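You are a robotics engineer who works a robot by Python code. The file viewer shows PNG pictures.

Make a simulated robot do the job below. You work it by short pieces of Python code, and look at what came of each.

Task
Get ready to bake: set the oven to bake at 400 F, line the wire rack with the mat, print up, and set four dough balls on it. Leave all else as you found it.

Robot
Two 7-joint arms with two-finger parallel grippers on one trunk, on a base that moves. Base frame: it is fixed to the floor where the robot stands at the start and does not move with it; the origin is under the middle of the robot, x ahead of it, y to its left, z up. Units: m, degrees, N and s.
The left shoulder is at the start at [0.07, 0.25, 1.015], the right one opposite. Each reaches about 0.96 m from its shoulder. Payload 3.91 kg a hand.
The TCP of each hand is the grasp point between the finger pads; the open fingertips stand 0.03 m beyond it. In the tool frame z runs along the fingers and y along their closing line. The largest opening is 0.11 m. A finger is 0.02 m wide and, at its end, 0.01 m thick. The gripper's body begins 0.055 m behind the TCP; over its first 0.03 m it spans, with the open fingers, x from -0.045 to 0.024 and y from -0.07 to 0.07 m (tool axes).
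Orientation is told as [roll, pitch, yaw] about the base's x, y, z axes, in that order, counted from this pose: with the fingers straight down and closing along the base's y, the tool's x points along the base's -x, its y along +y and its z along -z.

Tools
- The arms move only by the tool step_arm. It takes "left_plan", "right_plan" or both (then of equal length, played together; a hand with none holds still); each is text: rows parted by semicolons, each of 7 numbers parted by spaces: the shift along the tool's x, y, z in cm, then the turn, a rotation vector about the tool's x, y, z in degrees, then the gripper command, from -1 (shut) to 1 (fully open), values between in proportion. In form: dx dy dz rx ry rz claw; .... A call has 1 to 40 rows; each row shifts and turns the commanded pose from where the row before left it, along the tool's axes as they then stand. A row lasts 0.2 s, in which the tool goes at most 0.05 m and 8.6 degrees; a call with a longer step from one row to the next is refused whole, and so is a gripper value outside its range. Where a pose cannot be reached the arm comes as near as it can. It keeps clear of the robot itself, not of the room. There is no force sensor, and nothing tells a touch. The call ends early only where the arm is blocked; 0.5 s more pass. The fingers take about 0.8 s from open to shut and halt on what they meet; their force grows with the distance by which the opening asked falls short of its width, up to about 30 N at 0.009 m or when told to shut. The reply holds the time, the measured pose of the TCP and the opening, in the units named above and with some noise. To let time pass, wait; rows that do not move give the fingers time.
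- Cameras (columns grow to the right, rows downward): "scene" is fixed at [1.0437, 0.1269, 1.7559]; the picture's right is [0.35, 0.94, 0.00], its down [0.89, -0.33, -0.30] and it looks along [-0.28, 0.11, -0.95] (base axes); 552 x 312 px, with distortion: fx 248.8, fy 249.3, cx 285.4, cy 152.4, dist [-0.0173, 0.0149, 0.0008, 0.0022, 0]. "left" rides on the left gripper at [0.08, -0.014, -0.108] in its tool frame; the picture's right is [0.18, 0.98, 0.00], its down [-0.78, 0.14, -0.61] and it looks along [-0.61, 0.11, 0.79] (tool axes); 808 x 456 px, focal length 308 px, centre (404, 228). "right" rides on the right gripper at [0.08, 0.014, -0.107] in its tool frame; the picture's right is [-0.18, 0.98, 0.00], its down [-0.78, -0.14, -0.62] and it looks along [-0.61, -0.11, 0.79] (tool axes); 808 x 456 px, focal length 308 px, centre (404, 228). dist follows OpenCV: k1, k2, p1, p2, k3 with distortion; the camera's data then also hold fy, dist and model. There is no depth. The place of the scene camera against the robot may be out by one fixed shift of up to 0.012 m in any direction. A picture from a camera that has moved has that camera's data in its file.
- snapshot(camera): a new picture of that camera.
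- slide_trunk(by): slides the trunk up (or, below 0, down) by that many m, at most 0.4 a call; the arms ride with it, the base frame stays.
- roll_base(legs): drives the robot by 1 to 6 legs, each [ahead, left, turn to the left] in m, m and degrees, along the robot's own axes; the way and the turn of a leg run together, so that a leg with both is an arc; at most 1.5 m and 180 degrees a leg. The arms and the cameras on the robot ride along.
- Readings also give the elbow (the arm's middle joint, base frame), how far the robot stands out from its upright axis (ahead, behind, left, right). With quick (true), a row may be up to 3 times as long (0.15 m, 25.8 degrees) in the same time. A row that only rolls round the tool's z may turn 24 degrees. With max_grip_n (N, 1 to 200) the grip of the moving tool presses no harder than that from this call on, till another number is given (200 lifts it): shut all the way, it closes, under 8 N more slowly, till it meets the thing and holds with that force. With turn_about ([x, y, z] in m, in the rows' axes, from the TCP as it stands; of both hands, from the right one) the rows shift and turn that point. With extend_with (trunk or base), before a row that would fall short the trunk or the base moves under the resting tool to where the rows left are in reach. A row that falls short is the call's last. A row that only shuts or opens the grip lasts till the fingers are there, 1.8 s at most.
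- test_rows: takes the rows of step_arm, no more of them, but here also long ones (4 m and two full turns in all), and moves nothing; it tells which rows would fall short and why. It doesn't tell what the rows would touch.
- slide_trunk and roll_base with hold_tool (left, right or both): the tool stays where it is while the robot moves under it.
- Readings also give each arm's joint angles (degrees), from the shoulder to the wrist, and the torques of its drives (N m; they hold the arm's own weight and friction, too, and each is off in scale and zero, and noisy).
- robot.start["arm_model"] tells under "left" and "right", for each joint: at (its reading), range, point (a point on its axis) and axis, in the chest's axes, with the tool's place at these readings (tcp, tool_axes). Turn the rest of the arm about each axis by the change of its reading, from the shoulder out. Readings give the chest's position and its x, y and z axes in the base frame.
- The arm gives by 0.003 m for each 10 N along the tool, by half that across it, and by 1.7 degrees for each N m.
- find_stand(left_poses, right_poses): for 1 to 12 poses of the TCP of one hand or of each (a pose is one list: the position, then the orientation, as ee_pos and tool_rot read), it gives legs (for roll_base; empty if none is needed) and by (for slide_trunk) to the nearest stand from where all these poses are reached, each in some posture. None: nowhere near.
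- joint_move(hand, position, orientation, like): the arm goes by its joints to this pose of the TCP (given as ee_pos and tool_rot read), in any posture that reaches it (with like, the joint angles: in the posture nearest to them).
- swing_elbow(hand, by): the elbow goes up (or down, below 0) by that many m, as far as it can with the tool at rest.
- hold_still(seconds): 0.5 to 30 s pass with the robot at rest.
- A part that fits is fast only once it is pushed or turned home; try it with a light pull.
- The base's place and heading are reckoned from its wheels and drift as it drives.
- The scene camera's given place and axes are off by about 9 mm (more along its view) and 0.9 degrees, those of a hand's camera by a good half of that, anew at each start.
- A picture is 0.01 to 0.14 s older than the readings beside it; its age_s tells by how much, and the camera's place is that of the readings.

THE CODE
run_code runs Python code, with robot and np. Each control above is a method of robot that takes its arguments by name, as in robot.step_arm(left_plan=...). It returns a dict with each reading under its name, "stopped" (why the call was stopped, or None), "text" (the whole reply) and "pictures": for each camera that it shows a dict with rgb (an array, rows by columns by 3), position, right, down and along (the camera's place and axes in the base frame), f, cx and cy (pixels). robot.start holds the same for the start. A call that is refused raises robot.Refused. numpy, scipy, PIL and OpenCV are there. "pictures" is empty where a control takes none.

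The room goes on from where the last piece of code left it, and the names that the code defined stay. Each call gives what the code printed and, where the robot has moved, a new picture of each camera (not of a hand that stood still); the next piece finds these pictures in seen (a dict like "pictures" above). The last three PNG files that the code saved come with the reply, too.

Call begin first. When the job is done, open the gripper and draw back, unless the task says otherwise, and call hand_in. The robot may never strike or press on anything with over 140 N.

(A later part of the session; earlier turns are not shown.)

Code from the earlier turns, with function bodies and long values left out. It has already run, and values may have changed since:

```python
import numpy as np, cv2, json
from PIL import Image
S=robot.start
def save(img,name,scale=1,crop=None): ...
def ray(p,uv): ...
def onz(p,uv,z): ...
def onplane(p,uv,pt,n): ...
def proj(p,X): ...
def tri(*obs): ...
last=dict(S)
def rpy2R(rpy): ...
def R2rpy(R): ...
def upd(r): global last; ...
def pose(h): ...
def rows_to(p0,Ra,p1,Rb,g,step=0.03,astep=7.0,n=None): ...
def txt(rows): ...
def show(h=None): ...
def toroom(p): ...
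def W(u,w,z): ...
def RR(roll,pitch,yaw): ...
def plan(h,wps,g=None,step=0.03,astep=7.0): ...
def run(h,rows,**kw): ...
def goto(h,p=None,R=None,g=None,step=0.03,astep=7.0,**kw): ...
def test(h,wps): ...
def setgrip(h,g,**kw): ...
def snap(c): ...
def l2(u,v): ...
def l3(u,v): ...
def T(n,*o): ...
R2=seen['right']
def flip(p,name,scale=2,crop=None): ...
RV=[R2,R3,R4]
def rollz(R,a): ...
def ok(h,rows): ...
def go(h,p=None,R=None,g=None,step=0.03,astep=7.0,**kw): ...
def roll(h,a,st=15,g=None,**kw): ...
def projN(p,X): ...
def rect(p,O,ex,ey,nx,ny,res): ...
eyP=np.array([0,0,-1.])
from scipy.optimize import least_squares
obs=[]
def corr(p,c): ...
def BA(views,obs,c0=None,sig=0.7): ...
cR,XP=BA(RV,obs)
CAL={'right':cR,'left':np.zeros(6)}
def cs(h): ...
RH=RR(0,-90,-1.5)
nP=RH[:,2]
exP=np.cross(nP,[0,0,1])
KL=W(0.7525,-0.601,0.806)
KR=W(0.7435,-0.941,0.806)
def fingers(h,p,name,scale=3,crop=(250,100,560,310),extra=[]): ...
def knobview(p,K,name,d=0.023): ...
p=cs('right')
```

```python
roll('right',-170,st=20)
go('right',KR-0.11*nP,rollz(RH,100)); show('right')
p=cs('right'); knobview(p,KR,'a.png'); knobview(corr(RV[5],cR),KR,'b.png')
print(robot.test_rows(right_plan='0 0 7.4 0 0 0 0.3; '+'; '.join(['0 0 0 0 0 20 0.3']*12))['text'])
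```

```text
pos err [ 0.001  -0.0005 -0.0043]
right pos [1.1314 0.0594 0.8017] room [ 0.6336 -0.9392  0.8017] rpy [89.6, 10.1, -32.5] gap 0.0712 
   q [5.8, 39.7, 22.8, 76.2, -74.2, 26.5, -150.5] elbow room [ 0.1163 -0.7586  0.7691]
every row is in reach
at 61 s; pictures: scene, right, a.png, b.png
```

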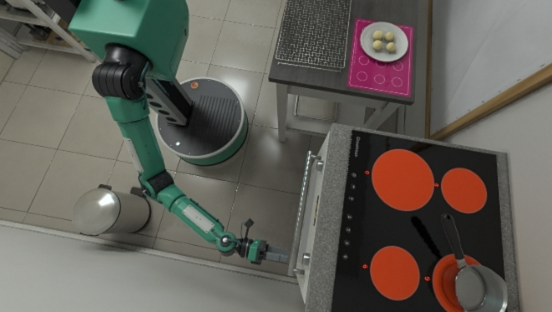

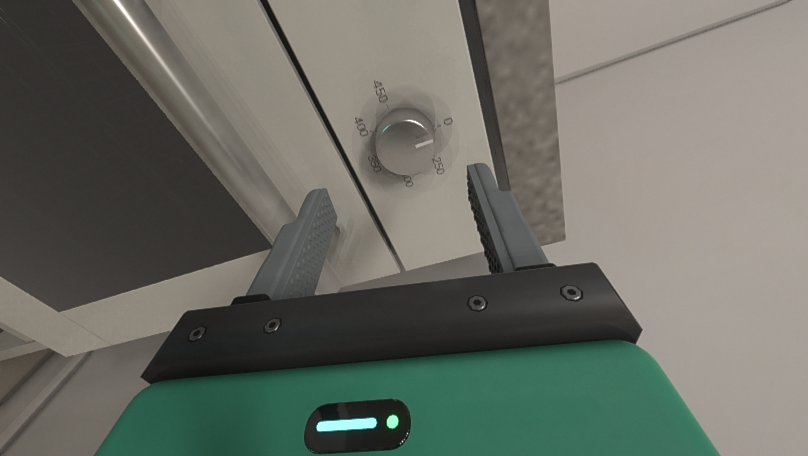

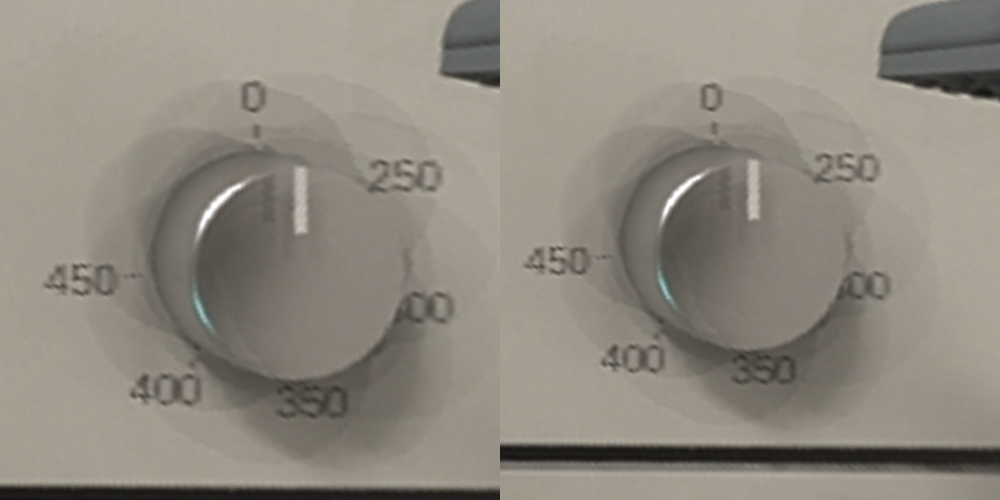

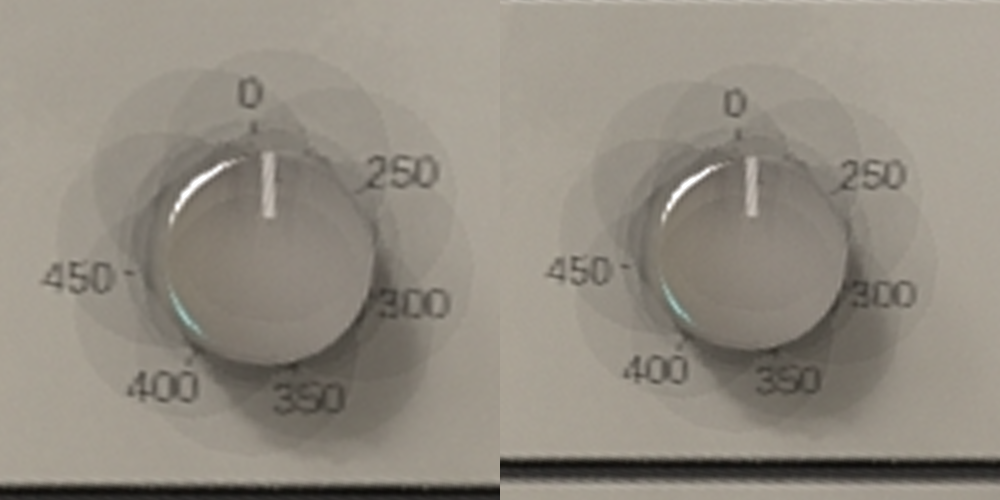

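```python
KR=KR+0.001*exP+0.0007*eyP
go('right',KR-0.065*nP,rollz(RH,100),step=0.02); 
go('right',KR-0.036*nP,rollz(RH,100),step=0.012); show('right')
p=cs('right'); fingers('right',p,'a.png',4,extra=[KR-0.023*nP])
```

```text
right pos [1.1701 0.1207 0.8047] room [ 0.7061 -0.9408  0.8047] rpy [90.1, 10.1, -32.3] gap 0.0712 
   q [20.4, 38.0, 16.8, 63.1, -74.5, 28.3, -156.7] elbow room [ 0.1934 -0.748   0.7815]
at 63 s; pictures: scene, right, a.png
```

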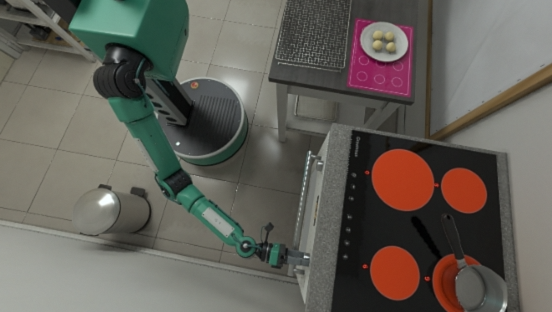

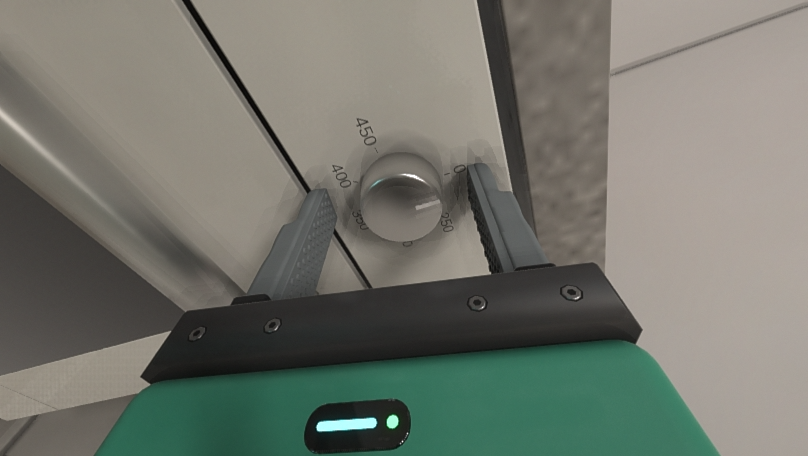

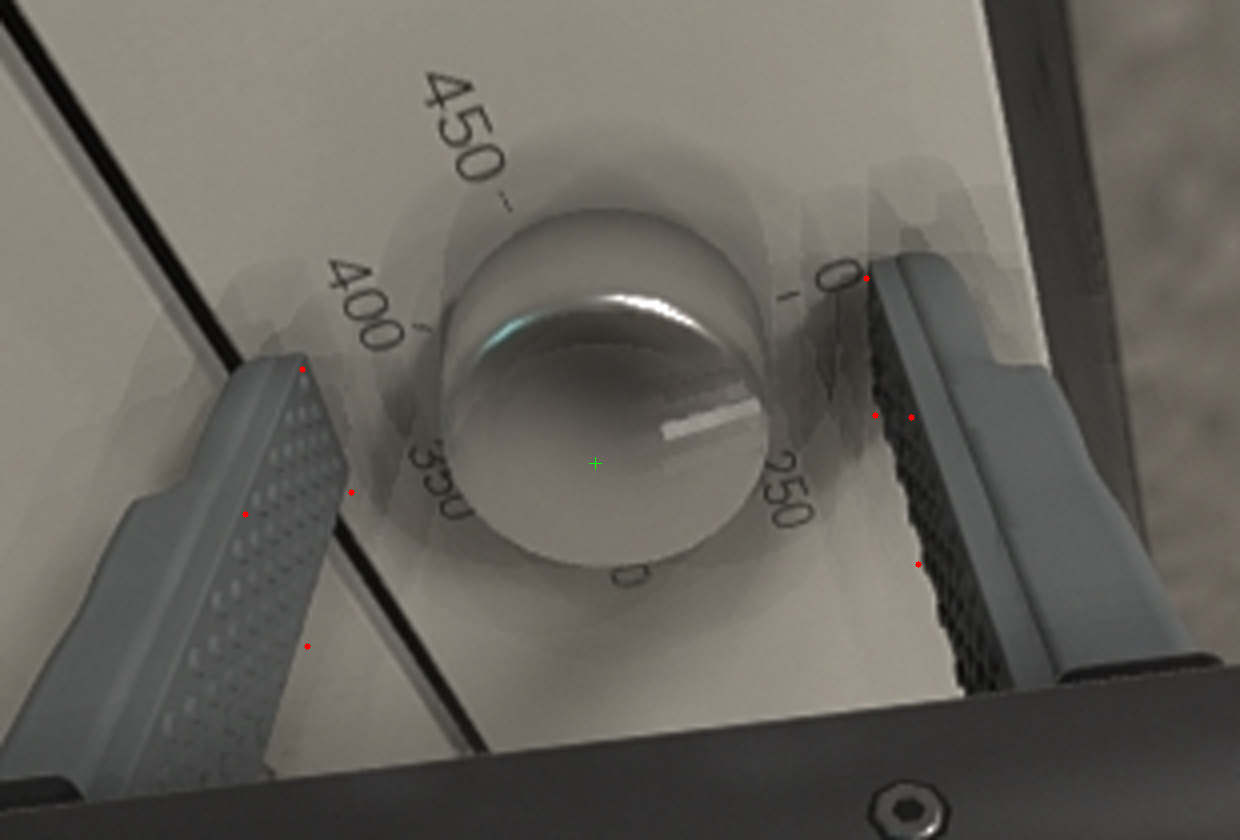

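```python
run('right',[[0,0.08,0,0,0,0,0.3]])
setgrip('right',-1,max_grip_n=20)
roll('right',110,st=10); show('right'); print(last['right_joint torques'])
p=cs('right'); fingers('right',p,'b.png',3,extra=[KR-0.023*nP])
roll('right',100,st=10); show('right'); print(last['right_joint torques'])
setgrip('right',0.3)
run('right',[[0,0,-2,0,0,0,0.3]]*4); show('right')
p=cs('right'); knobview(p,KR,'a.png')
```

```text
right gap 0.0411
right pos [1.1701 0.1214 0.8046] room [ 0.7067 -0.9404  0.8046] rpy [-90.4, 59.9, 147.2] gap 0.0411 
   q [18.3, 47.1, 2.1, 63.2, -47.8, 19.1, -58.7] elbow room [ 0.1729 -0.79    0.8158]
[15.86, 17.95, 6.66, 6.54, 0.36, -0.57, -0.09]
right pos [1.1685 0.1226 0.8073] room [ 0.7069 -0.9385  0.8073] rpy [-90.7, -40.1, 148.0] gap 0.0411 
   q [19.4, 55.3, -12.8, 63.4, -7.3, 15.0, 13.4] elbow room [ 0.1666 -0.825   0.8571]
[13.14, 18.62, 6.01, 4.89, 0.18, -0.17, -0.07]
right gap 0.0717
right pos [1.1271 0.0541 0.8039] room [ 0.6269 -0.9382  0.8039] rpy [-89.8, -40.1, 147.4] gap 0.0717 
   q [-2.4, 57.8, 3.7, 77.5, -3.6, 12.6, 11.4] elbow room [ 0.0805 -0.8368  0.8546]
at 72 s; pictures: scene, right, b.png, a.png
```

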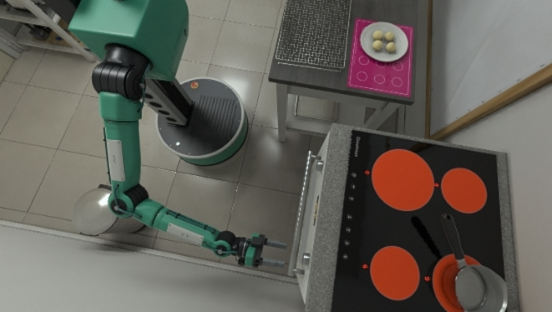

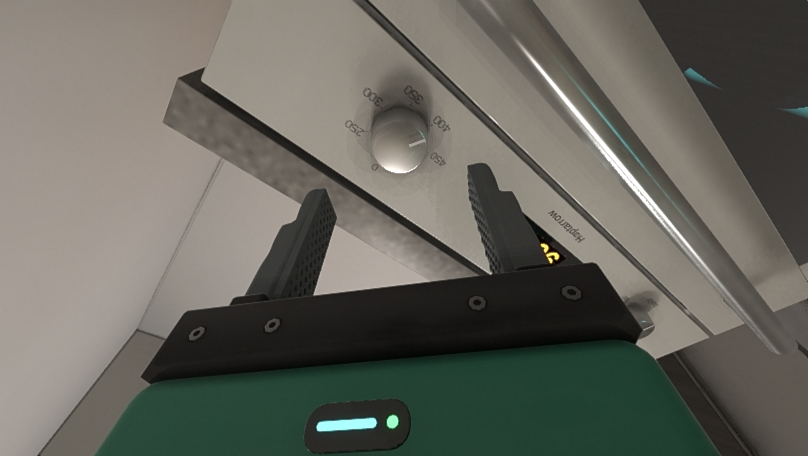

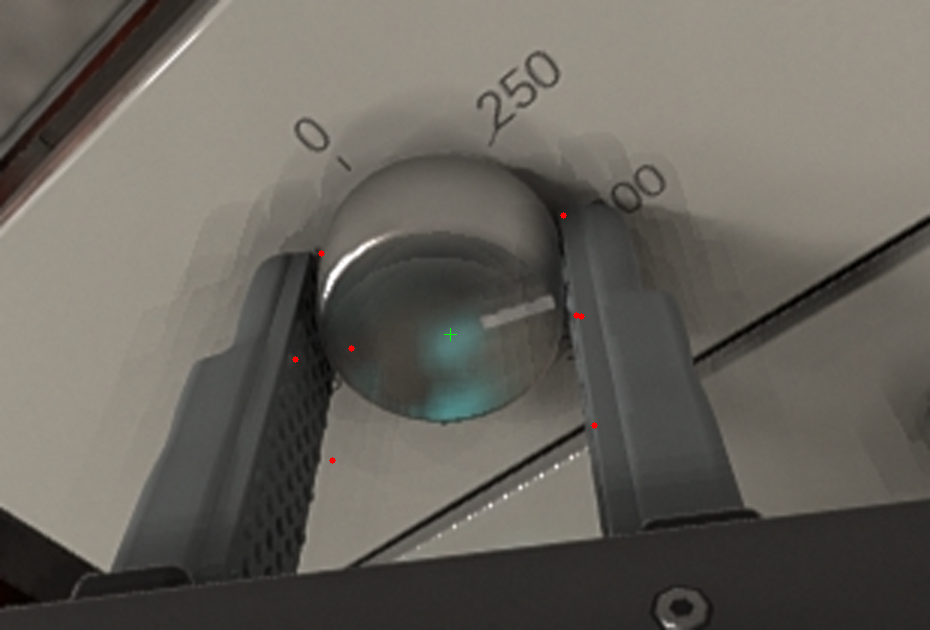

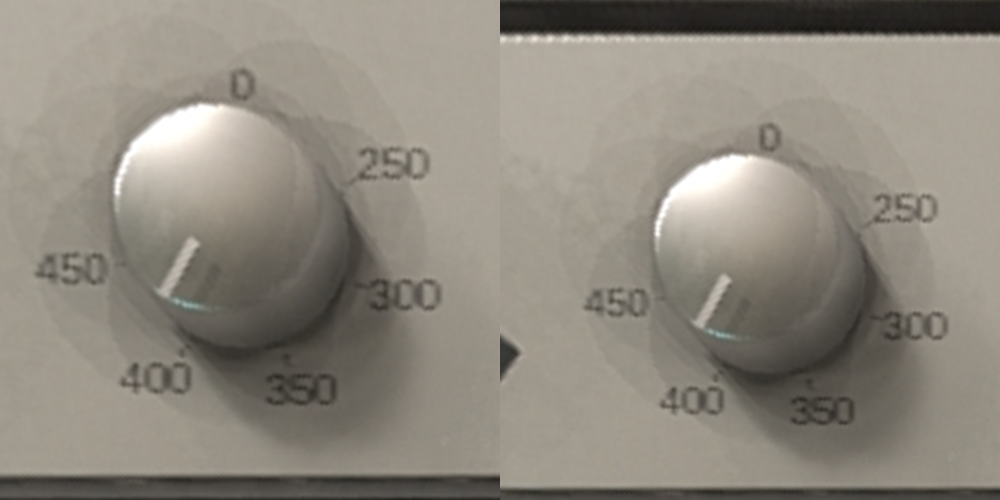

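```python
roll('right',-130,st=20)
go('right',W(0.56,-0.77,0.80),rollz(RH,180)); show('right')
p=cs('right'); save(rect(p,KL-0.15*exP-0.06*eyP,exP,eyP,1300,240,0.0005),'a.png')
```

```text
right pos [0.9466 0.083  0.8004] room [ 0.5587 -0.7686  0.8004] rpy [-83.9, 89.7, 153.5] gap 0.0717 
   q [-21.2, 55.1, 5.7, 109.2, -57.6, -15.2, -68.4] elbow room [ 0.0037 -0.8277  0.8499]
at 76 s; pictures: scene, right, a.png
```

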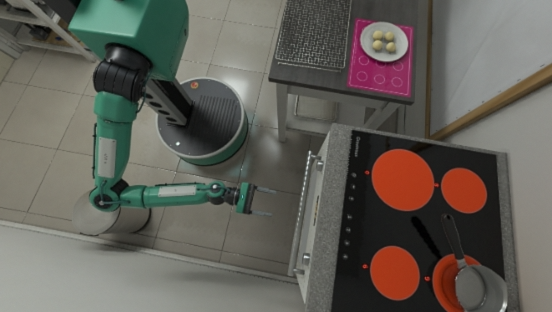

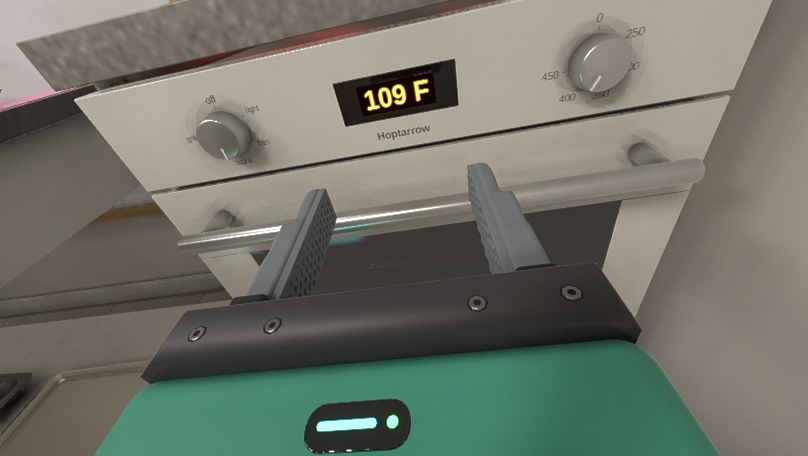

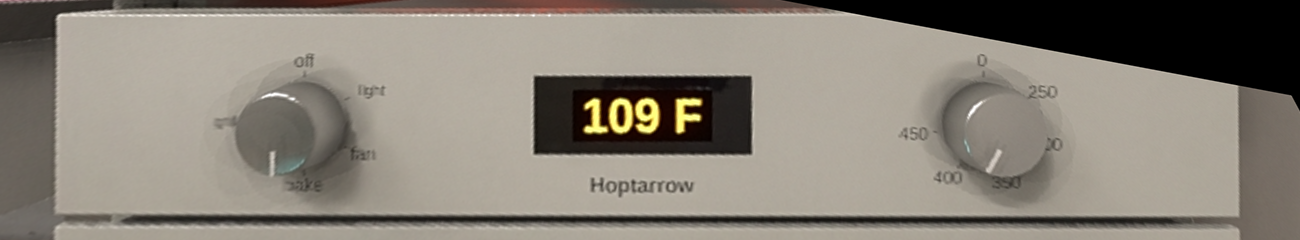

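```python
go('right',W(0.54,-0.66,0.85),rollz(RH,150))
upd(robot.slide_trunk(by=0.25)); show()
q0=S['right_joint angles']
r=upd(robot.joint_move(hand='right',position=list(W(0.52,-0.50,1.25)),orientation=list(R2rpy(RR(0,0,20))),like=q0)); show()
```

```text
left pos [0.1728 0.5004 1.3513] room [0.5179 0.1096 1.3513] rpy [0.1, 0.0, 78.9] gap 0.1101 
   q [139.8, 57.8, -120.3, 103.0, -63.2, 97.7, -120.0] elbow room [0.2236 0.3309 1.4813]
right pos [0.8471 0.1234 1.0975] room [ 0.5421 -0.6626  1.0975] rpy [90.3, 59.8, -32.2] gap 0.0717 
   q [-12.4, 70.5, -15.8, 125.5, -45.1, -41.8, -104.0] elbow room [ 0.0569 -0.8735  1.1764]
base [0.2142, -0.1317, 59.2] trunk [-0.753, 0.187] out [0.574, 0.29, 0.663, 0.71] t 80.8
left pos [0.1727 0.5012 1.3514] room [0.5186 0.1101 1.3514] rpy [0.0, 0.0, 78.9] gap 0.1101 
   q [139.5, 58.2, -120.5, 103.7, -63.7, 97.1, -119.8] elbow room [0.2234 0.3324 1.4871]
right pos [0.6967 0.1888 1.2508] room [ 0.5207 -0.4999  1.2508] rpy [-0.2, 0.2, 79.2] gap 0.0717 
   q [99.4, 53.1, -83.2, 112.3, -79.3, 101.1, -139.6] elbow room [ 0.3229 -0.8024  1.3676]
base [0.2142, -0.1317, 59.2] trunk [-0.753, 0.187] out [0.575, 0.29, 0.665, 0.632] t 86.5
at 87 s; pictures: scene, right, left
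```

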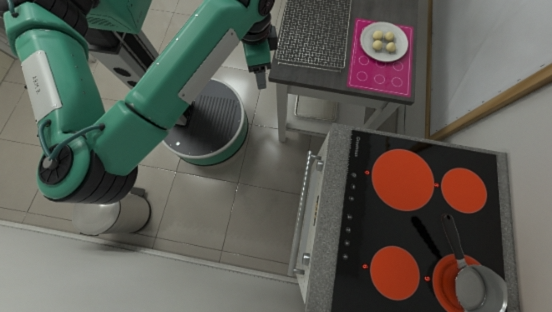

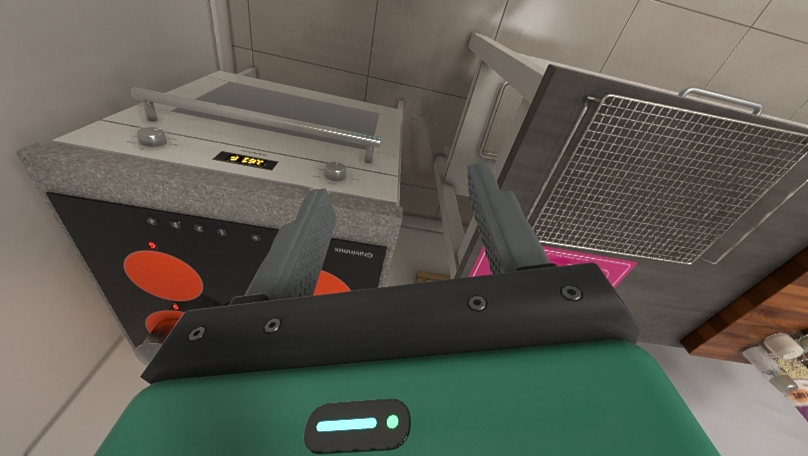

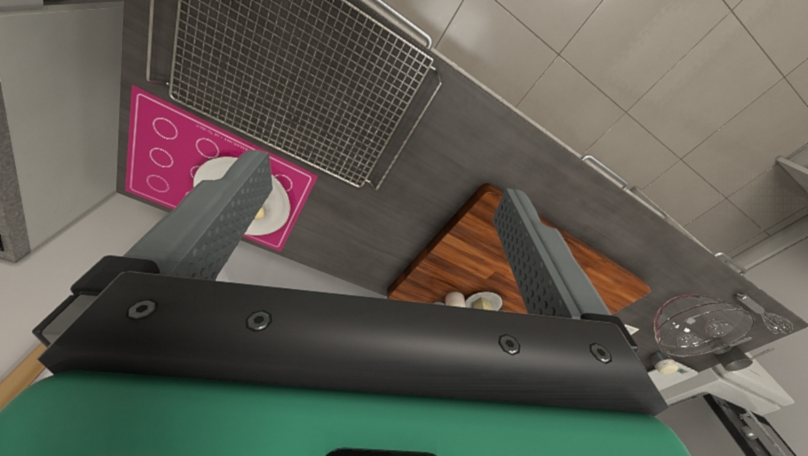

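```python
R5=corr(seen['right'],cR)
T('table corner',(R5,(549,64)),(corr(R2,cR),(491,-5)))
print(toroom(onz(R5,(549,64),0.86)),toroom(onz(R5,(685,88),0.80)),toroom(onz(R5,(470,35),0.0)))
r=upd(robot.roll_base(legs=[[0,0.22,0],[0.10,0,0]])); show()
print(toroom(list(last['robot x, y, heading'][:2])+[0]))
```

```text
table corner [ 0.5063 -0.261   0.7817] [0.0122, 0.0122]
[ 0.4865 -0.2929  0.86  ] [ 0.4872 -0.0247  0.8   ] [ 0.5318 -0.251   0.    ]
left pos [0.0355 0.6996 1.3513] room [0.618  0.3299 1.3513] rpy [0.1, -0.1, 79.1] gap 0.1101 
   q [139.5, 58.2, -120.5, 103.8, -63.7, 97.1, -119.8] elbow room [0.3177 0.5525 1.4859]
right pos [0.5599 0.3883 1.25  ] room [ 0.6212 -0.2799  1.25  ] rpy [-0.1, 0.1, 79.4] gap 0.0717 
   q [99.4, 53.2, -83.2, 112.5, -79.3, 101.1, -139.5] elbow room [ 0.4222 -0.5846  1.369 ]
base [0.0785, 0.0703, 59.2] trunk [-0.759, 0.181] out [0.574, 0.29, 0.665, 0.632] t 89.6
[ 0.1007 -0.0311  0.    ]
at 90 s; pictures: scene, right, left
```

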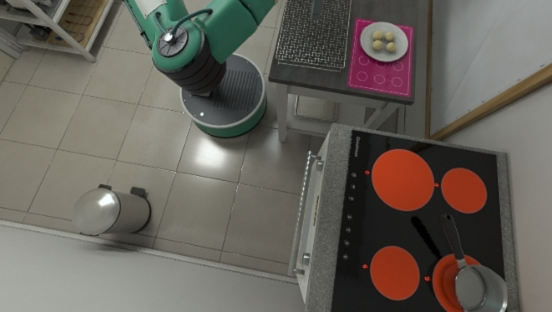

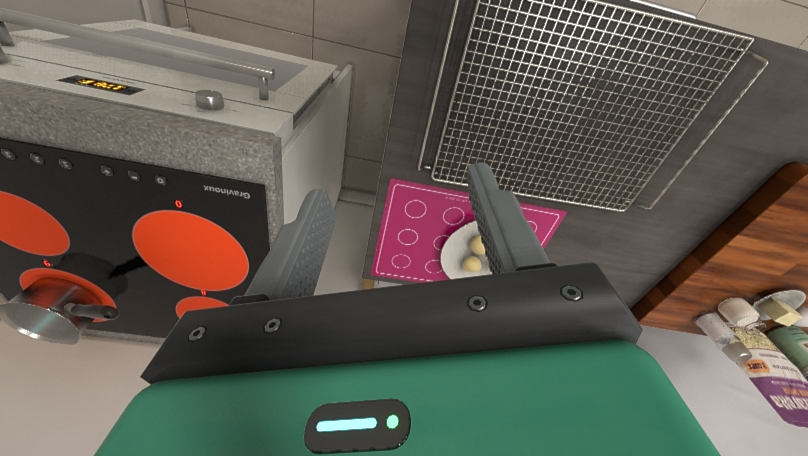

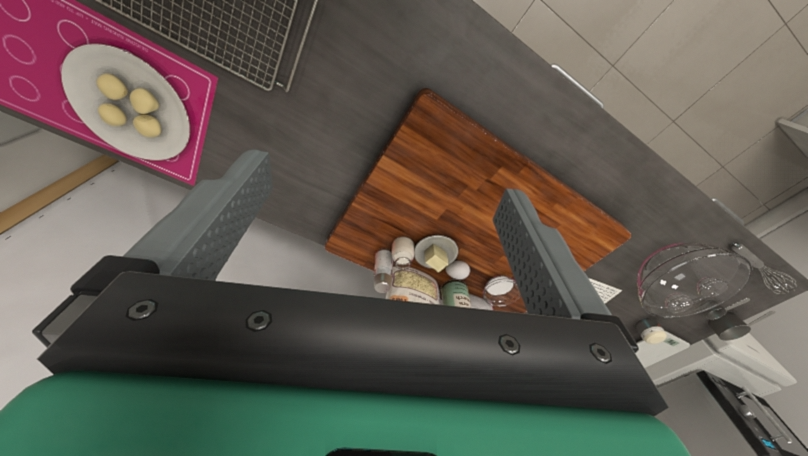

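```python
r=upd(robot.roll_base(legs=[[0.07,0,0]]))
upd(robot.slide_trunk(by=-0.13)); show()
VR=[];VL=[]
setgrip('right',1.0)
for P,Rr in [(W(0.80,-0.12,1.15),RR(0,0,15)),(W(0.78,-0.20,1.05),RR(0,0,40)),(W(0.88,-0.15,1.10),RR(0,-10,80)),(W(0.75,-0.30,1.15),RR(0,-10,50))]:
    go('right',P,Rr); VR.append(snap('right'))
show('right')
save(np.vstack([np.hstack([VR[0]['rgb'],VR[1]['rgb']]),np.hstack([VR[2]['rgb'],VR[3]['rgb']])]),'a.png')
```

```text
left pos [0.0703 0.7601 1.223 ] room [0.6877 0.3312 1.223 ] rpy [0.0, -0.1, 79.2] gap 0.1101 
   q [139.6, 58.2, -120.6, 103.7, -63.6, 97.0, -119.8] elbow room [0.3884 0.5521 1.3605]
right pos [0.5952 0.4504 1.1214] room [ 0.6926 -0.2782  1.1214] rpy [-0.1, 0.1, 79.5] gap 0.0717 
   q [99.5, 53.1, -83.2, 112.3, -79.3, 101.1, -139.6] elbow room [ 0.4951 -0.5842  1.2389]
base [0.1123, 0.1315, 59.3] trunk [-0.629, 0.311] out [0.574, 0.29, 0.665, 0.632] t 93.5
right gap 0.1098
pos err [-0.0014 -0.0016 -0.0036]
TEST: right hand would fall short: row 2, 3, 4, 5, 6 (row 2: joint 7 at its end (1 is at the shoulder); short by 0.013 m and 4.0 degrees; another posture of the arm reaches the last pose; with extend_with the robot looks for a place from which the rows are in reach)
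Traceback (most recent call last):
  File "code26", line 7, in <module>
    go('right',P,Rr); VR.append(snap('right'))
    ~~^^^^^^^^^^^^^^
  File "code14", line 8, in go
    if not ok(h,rows): raise Exception('not in reach')
                       ^^^^^^^^^^^^^^^^^^^^^^^^^^^^^^^
Exception: not in reach
at 98 s; pictures: scene, right, left
```

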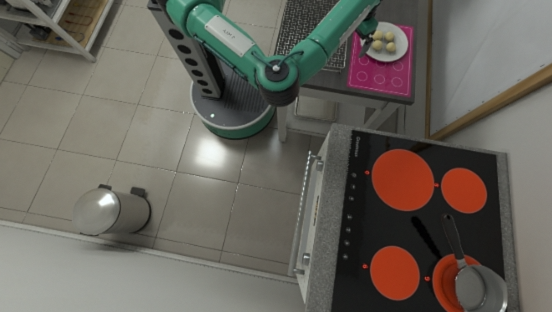

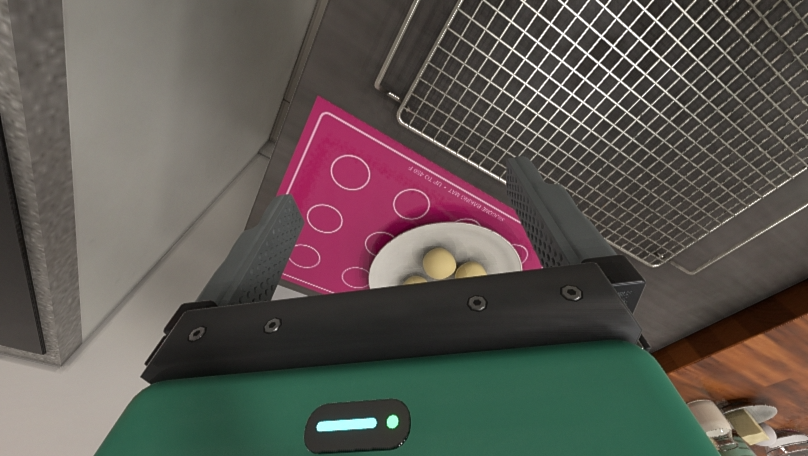

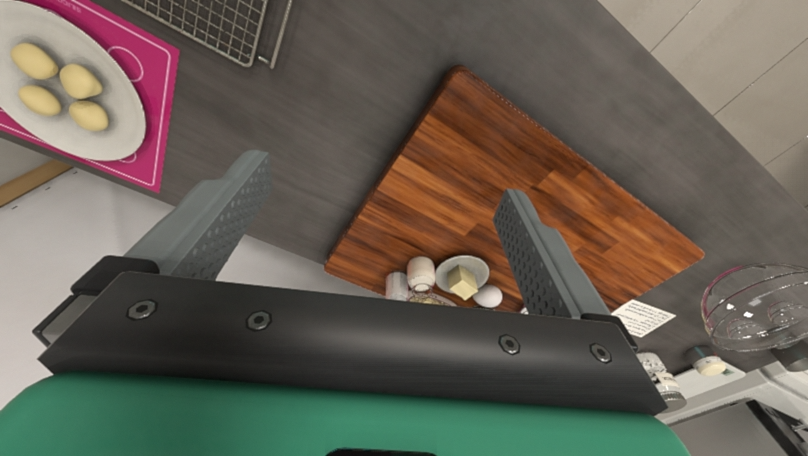

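```python
for P,Rr in [(W(0.85,-0.08,1.12),RR(0,0,-30)),(W(0.88,-0.08,1.12),RR(0,0,-90)),(W(0.85,-0.08,1.12),RR(0,0,-150))]:
    go('right',P,Rr,astep=8); VR.append(snap('right'))
show('right')
save(np.vstack([np.hstack([VR[0]['rgb'],VR[2]['rgb']]),np.hstack([VR[3]['rgb'],VR[4]['rgb']])]),'a.png')
```

```text
right pos [0.5061 0.6866 1.12  ] room [ 0.8492 -0.0802  1.12  ] rpy [0.3, 0.3, -91.0] gap 0.1098 
   q [101.7, 17.2, -91.1, 72.7, -80.6, 95.3, 26.1] elbow room [ 0.6196 -0.3752  1.2734]
at 104 s; pictures: scene, right, a.png
```

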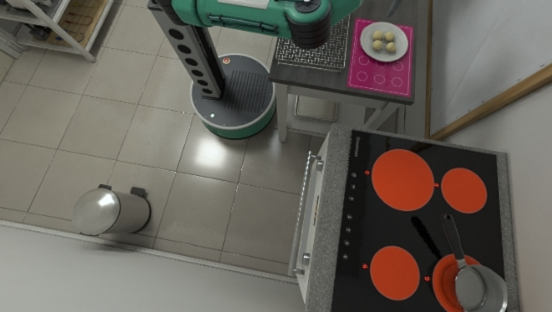

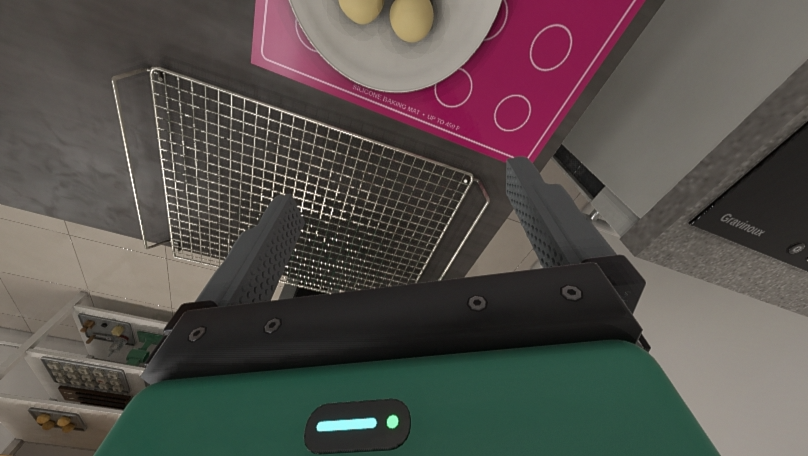

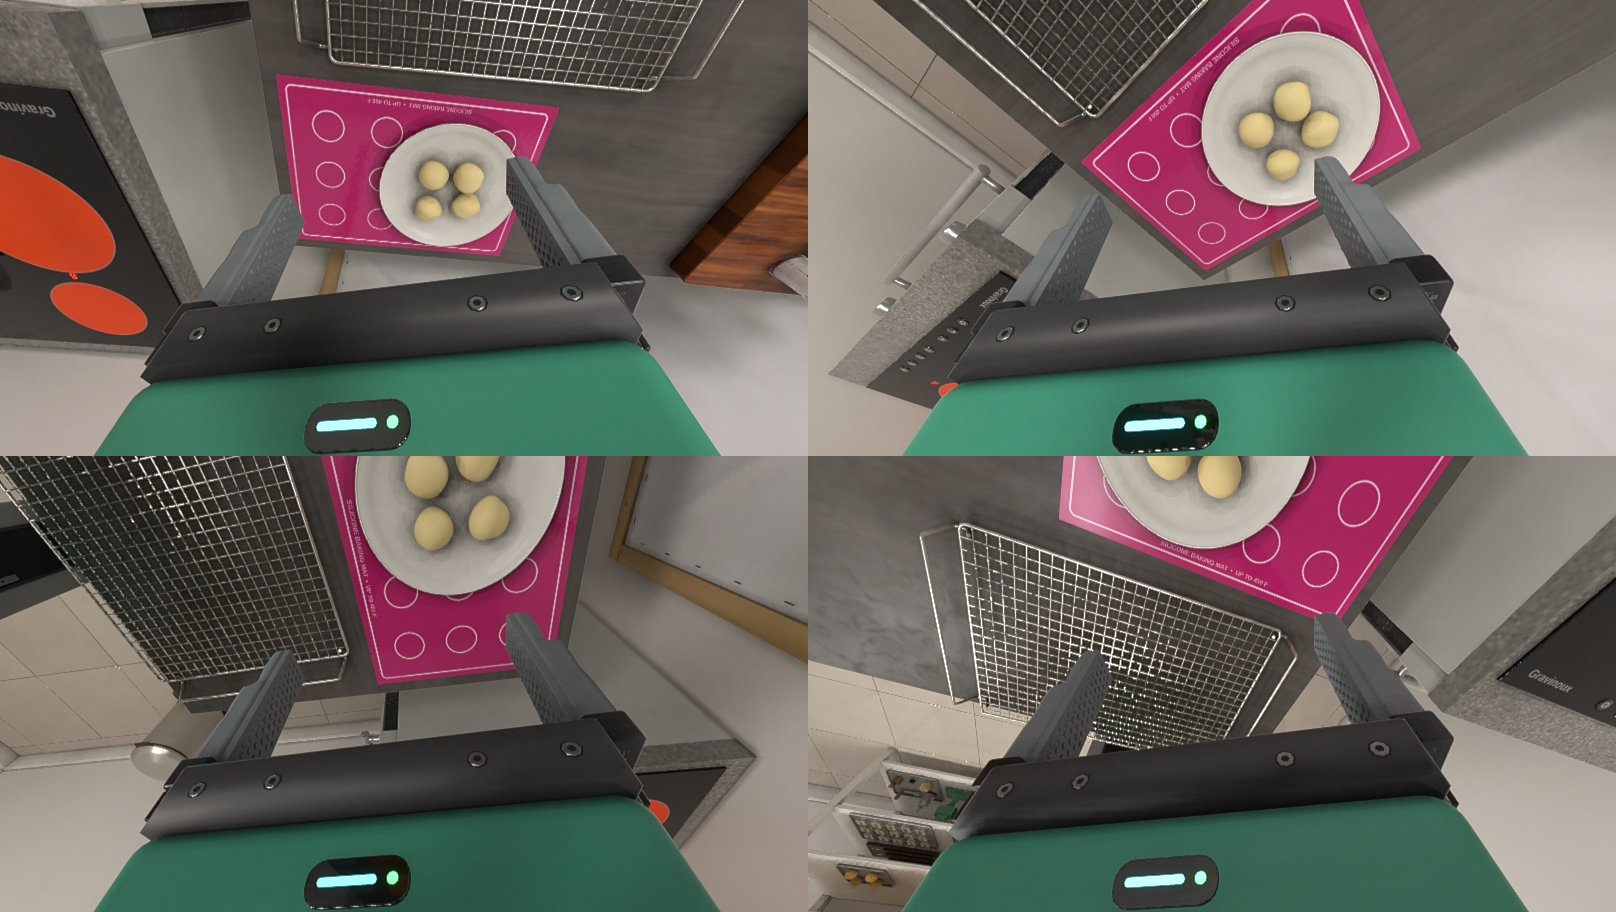

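```python
go('right',W(0.70,-0.36,1.15),RR(0,0,-60),astep=8)
for P,Rr in [(W(0.80,0.08,1.15),RR(0,0,-15)),(W(0.80,0.03,1.05),RR(0,0,0)),(W(0.85,-0.03,1.12),RR(0,0,30)),(W(0.88,0.0,1.12),RR(0,0,90)),(W(0.85,-0.05,1.12),RR(0,0,160))]:
    go('left',P,Rr,astep=8); VL.append(snap('left'))
show('left')
save(np.vstack([np.hstack([VL[0]['rgb'],VL[1]['rgb']]),np.hstack([VL[2]['rgb'],VL[3]['rgb']])]),'a.png')
eU=W(1,0,0);eW=W(0,1,0)
def top(p,z,u0=1.15,w0=0.25,nu=700,nw=600,res=0.001):
    return rect(p,W(u0,w0,z),-eW,-eU,nw,nu,res)
TV=[top(corr(p,cR),0.86,1.15,0.25,450,600) for p in VR]+[top(p,0.86,1.15,0.25,450,600) for p in VL]
save(np.vstack([np.hstack(TV[0:3]),np.hstack(TV[3:6]),np.hstack(TV[7:10])]),'b.png')
```

```text
left pos [0.4807 0.7017 1.1194] room [ 0.8491 -0.0506  1.1194] rpy [-0.1, 0.0, -140.5] gap 0.1101 
   q [120.4, 0.6, -126.1, 64.2, -46.3, 76.3, 28.4] elbow room [0.5904 0.2119 1.3857]
at 118 s; pictures: scene, right, left, a.png, b.png
```

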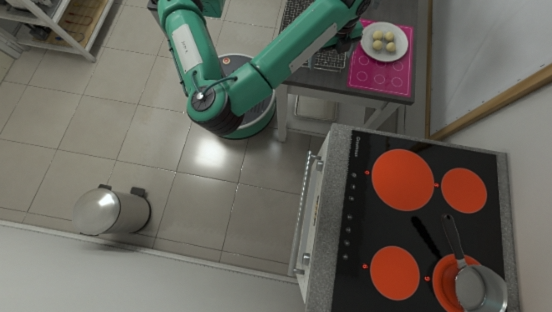

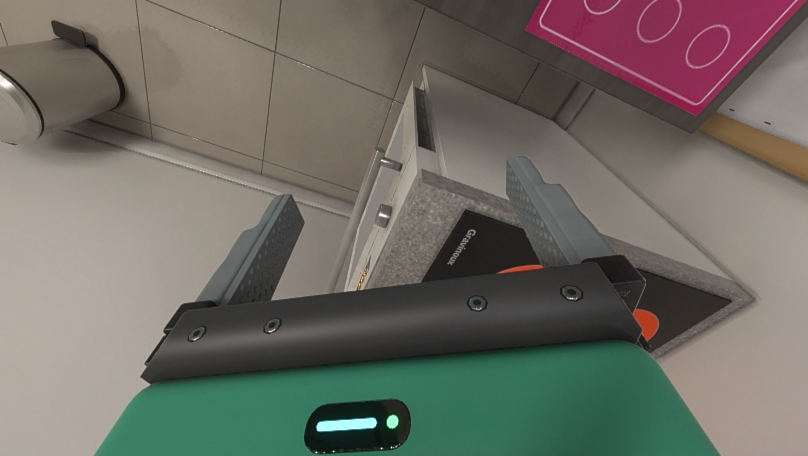

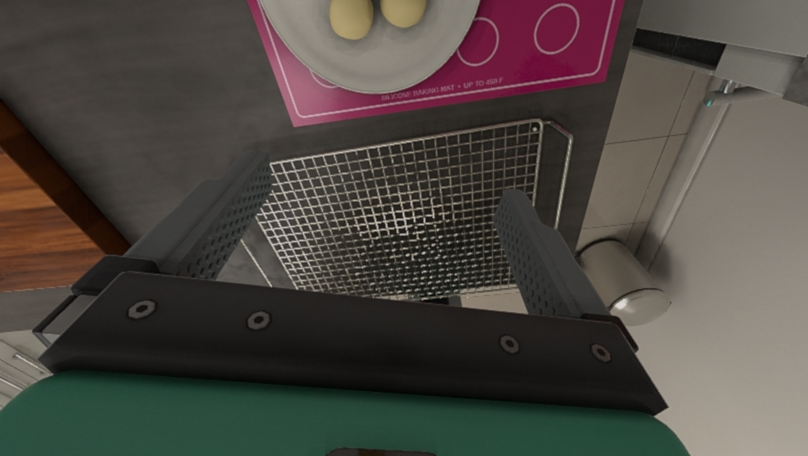

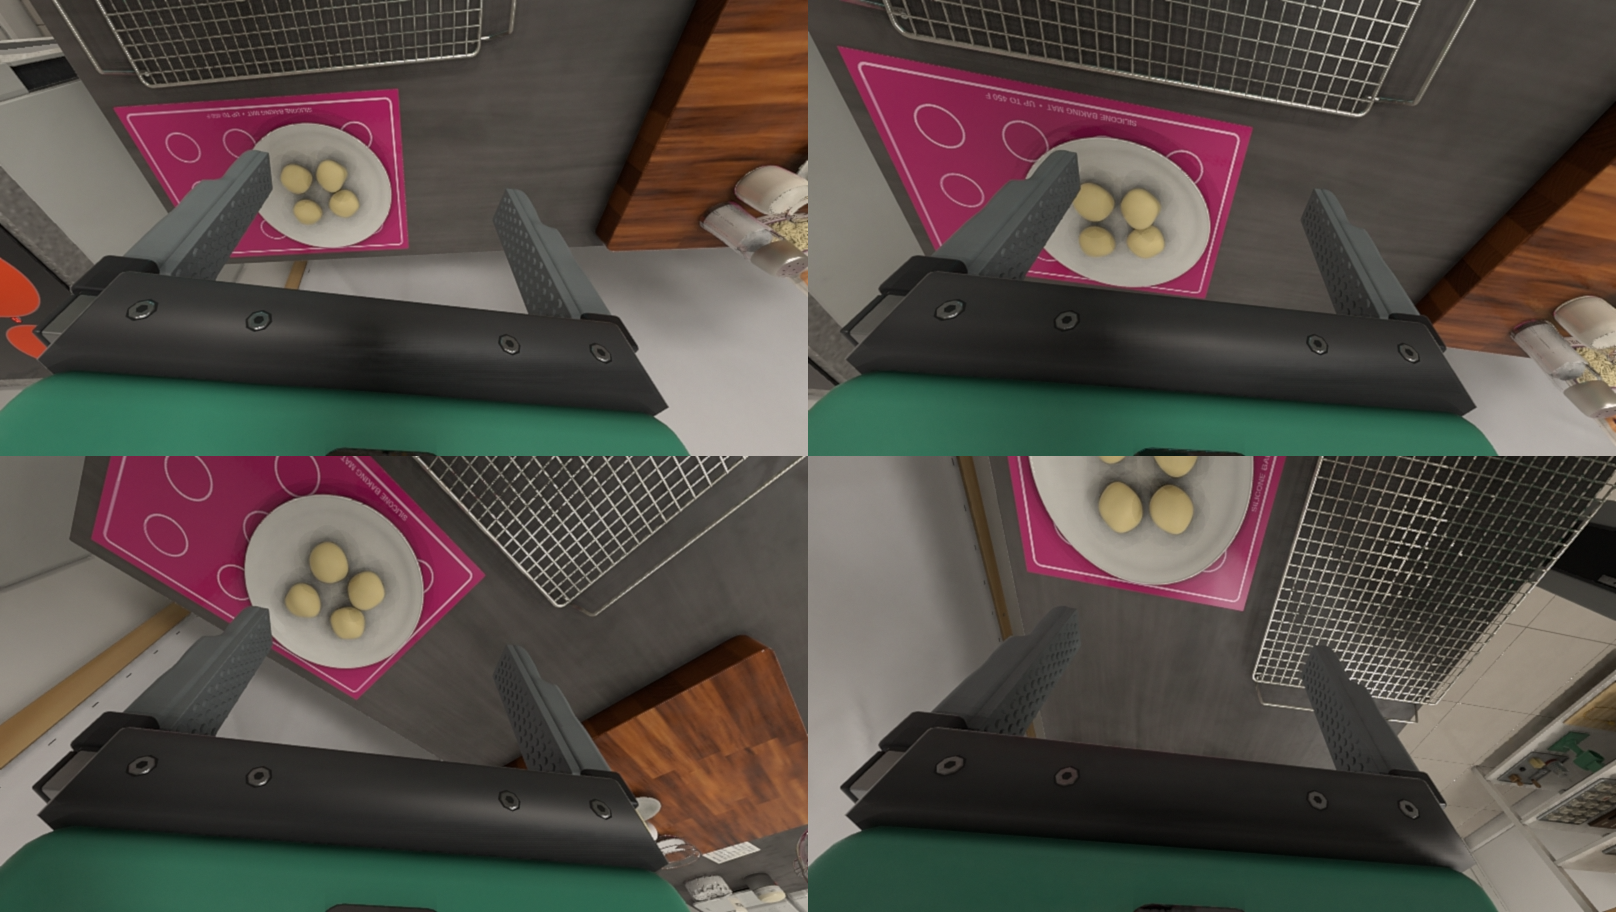

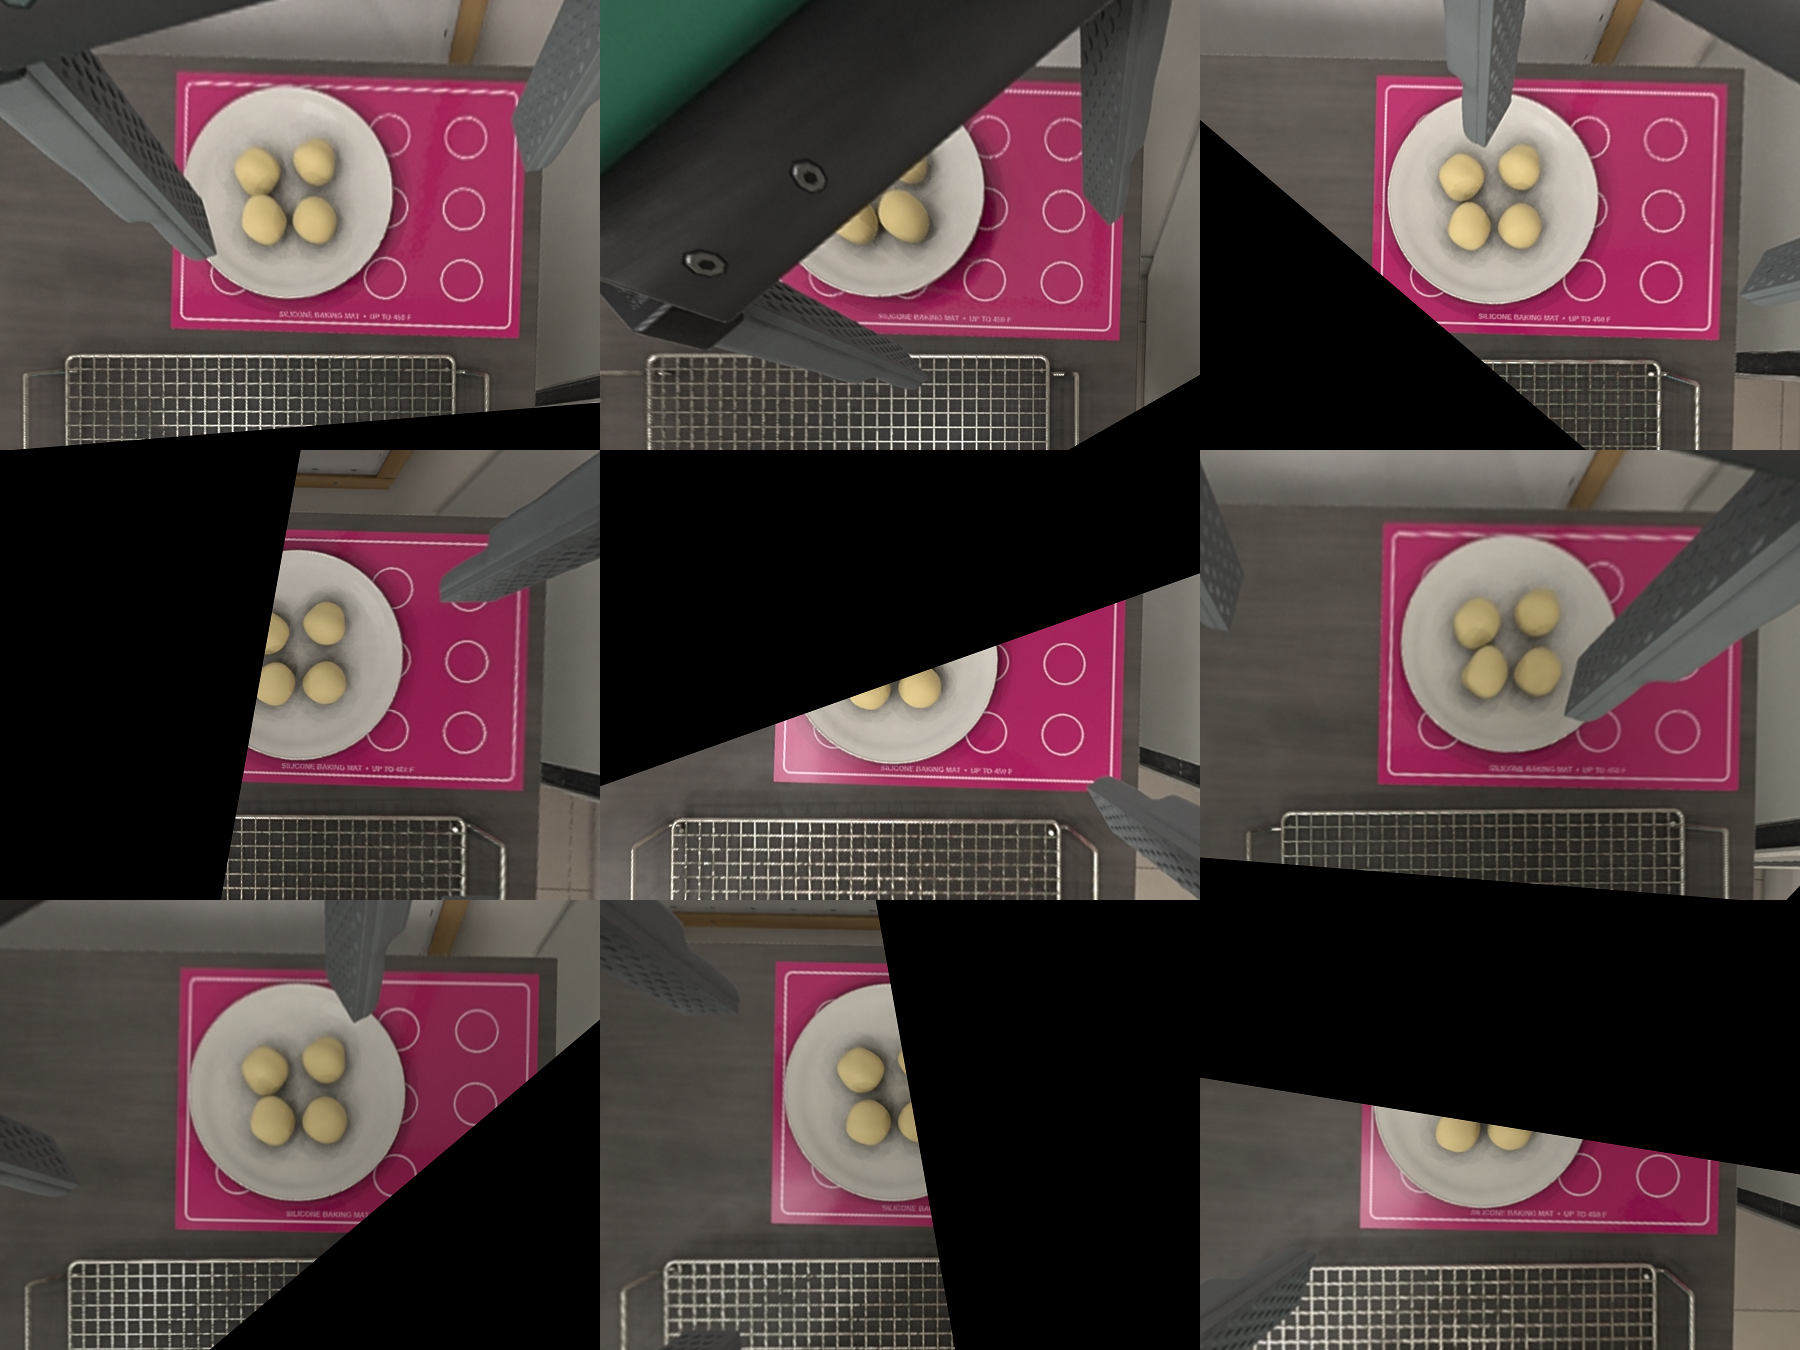

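```python
VV=VR+VL; hv=['right']*5+['left']*5
G=[cv2.cvtColor(x,cv2.COLOR_RGB2GRAY).astype(np.float32) for x in TV]
F=[x.astype(np.float32) for x in TV]
feats={'mNL':(0,172,328,18,18),'mNR':(0,519,338,18,18),'mFL':(0,177,72,18,18),'mFR':(2,527,85,18,18),'c1':(0,465,137,27,27),'c2':(0,463,208,27,27),'c3':(0,461,279,27,27),'t1':(0,302,315,25,8),'t2':(0,392,318,25,8),'tFR':(2,544,70,14,14)}
obsT=[]
for n,(k,x,y,a,b) in feats.items():
    t=F[k][y-b:y+b+1,x-a:x+a+1]; s=''
    for j in range(len(VV)):
        x0,y0=max(0,x-a-22),max(0,y-b-18)
        m=cv2.matchTemplate(F[j][y0:y+b+19,x0:x+a+23],t,cv2.TM_CCOEFF_NORMED)
        _,mx,_,(px,py)=cv2.minMaxLoc(m)
        if mx>(0.85 if n[0]=='m' or n=='tFR' else 0.65) and 0<px<m.shape[1]-1 and 0<py<m.shape[0]-1:
            dx=0.5*(m[py,px-1]-m[py,px+1])/(m[py,px-1]-2*m[py,px]+m[py,px+1]);dy=0.5*(m[py-1,px]-m[py+1,px])/(m[py-1,px]-2*m[py,px]+m[py+1,px])
            X=W(1.15-(y0+py+dy+b)*0.001,0.25-(x0+px+dx+a)*0.001,0.86)
            obsT.append((n,j,projN(corr(VV[j],cR) if j<5 else VV[j],X))); s+=' %d:(%d,%d)'%(j,x0+px+a,y0+py+b)
    print(n,s)
def BA2(views,hv,obs,sig=0.8):
    names=sorted({o[0] for o in obs if sum(1 for q in obs if q[0]==o[0])>1}); obs=[o for o in obs if o[0] in names]
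    X0=np.array([tri(*[(views[j],uv) for m,j,uv in obs if m==n])[0] for n in names])
    idx={n:i for i,n in enumerate(names)}; nv=len(views)
    def f(x):
        c={'right':x[:6],'left':x[6:12]};d=x[12:12+6*nv].reshape(nv,6);X=x[12+6*nv:].reshape(-1,3);V=[corr(v,c[h]+dd) for v,h,dd in zip(views,hv,d)]
        return np.concatenate([np.concatenate([(projN(V[j],X[idx[n]])-uv)/sig for n,j,uv in obs]),x[:3]/0.004,x[3:6]/np.radians(0.5),x[6:9]/0.004,x[9:12]/np.radians(0.5),(d[:,:3]/0.0008).ravel(),(d[:,3:]/np.radians(0.15)).ravel()])
    s=least_squares(f,np.r_[cR,np.zeros(6+6*nv),X0.ravel()],loss='soft_l1',x_scale=0.001)
    res=s.fun[:2*len(obs)]*sig
    sd=np.sqrt(np.diag(np.linalg.inv(s.jac.T@s.jac)))
    for k in (0,6): print('mount mm',s.x[k:k+3]*1000,'deg',np.degrees(s.x[k+3:k+6]),'sd',sd[k:k+3]*1000,np.degrees(sd[k+3:k+6]))
    print('rms px',np.sqrt((res**2).mean()),'med',np.median(abs(res)))
    return s.x[:6],s.x[6:12],{n:s.x[12+6*nv:].reshape(-1,3)[i] for n,i in idx.items()}
allobs=obsT+[(n,j+10,uv) for n,j,uv in obs]
cR2,cL,XT=BA2(VV+RV,hv+['right']*len(RV),allobs)
for n in feats: print(n,toroom(XT[n]) if n in XT else None)
```

```text
mNL  0:(172,328) 5:(179,333) 6:(178,332) 7:(177,329) 9:(161,327)
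mNR  0:(519,338) 1:(520,340) 2:(519,340) 3:(522,341) 5:(537,341) 6:(536,339) 9:(517,334)
mFL  0:(177,72) 2:(177,75) 5:(183,73) 6:(182,71) 7:(181,68) 8:(176,61)
mFR  2:(527,85) 7:(539,75)
c1  0:(465,137) 2:(465,139) 7:(476,130)
c2  0:(463,208) 1:(463,210) 2:(462,210) 3:(466,210) 4:(464,213) 6:(477,206)
c3  0:(461,279) 1:(461,281) 2:(460,281) 3:(464,281) 4:(462,283) 5:(477,280) 6:(476,279)
t1  0:(302,315) 1:(301,317) 2:(301,317) 3:(304,317) 5:(313,319) 6:(312,318) 7:(310,315) 8:(304,309)
t2  0:(392,318) 1:(392,320) 2:(391,320) 3:(394,320) 4:(393,322) 5:(406,321) 6:(405,320) 9:(387,315)
tFR  2:(544,70) 7:(557,59)
mount mm [ 4.5995 -1.1205 -2.8433] deg [ 0.2929 -0.3247 -0.1702] sd [0.6804 1.2736 1.6248] [0.1944 0.1244 0.1587]
mount mm [6.7742 0.0848 8.3558] deg [ 0.135  -0.0187  0.4649] sd [1.6066 2.0626 1.8702] [0.2831 0.2226 0.1966]
rms px 0.16478242024003692 med 0.10680851840398731
mNL [0.8198 0.0792 0.8594]
mNR [ 0.81   -0.2704  0.8598]
mFL [1.0771 0.0734 0.8575]
mFR [ 1.0642 -0.2774  0.8609]
c1 [ 1.0111 -0.2155  0.8601]
c2 [ 0.9394 -0.2133  0.8608]
c3 [ 0.8686 -0.2115  0.8607]
t1 [ 0.8325 -0.0519  0.8605]
t2 [ 0.8296 -0.1424  0.8603]
tFR [ 1.0812 -0.2963  0.8584]
at 118 s; pictures: none, as the robot has not moved
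```

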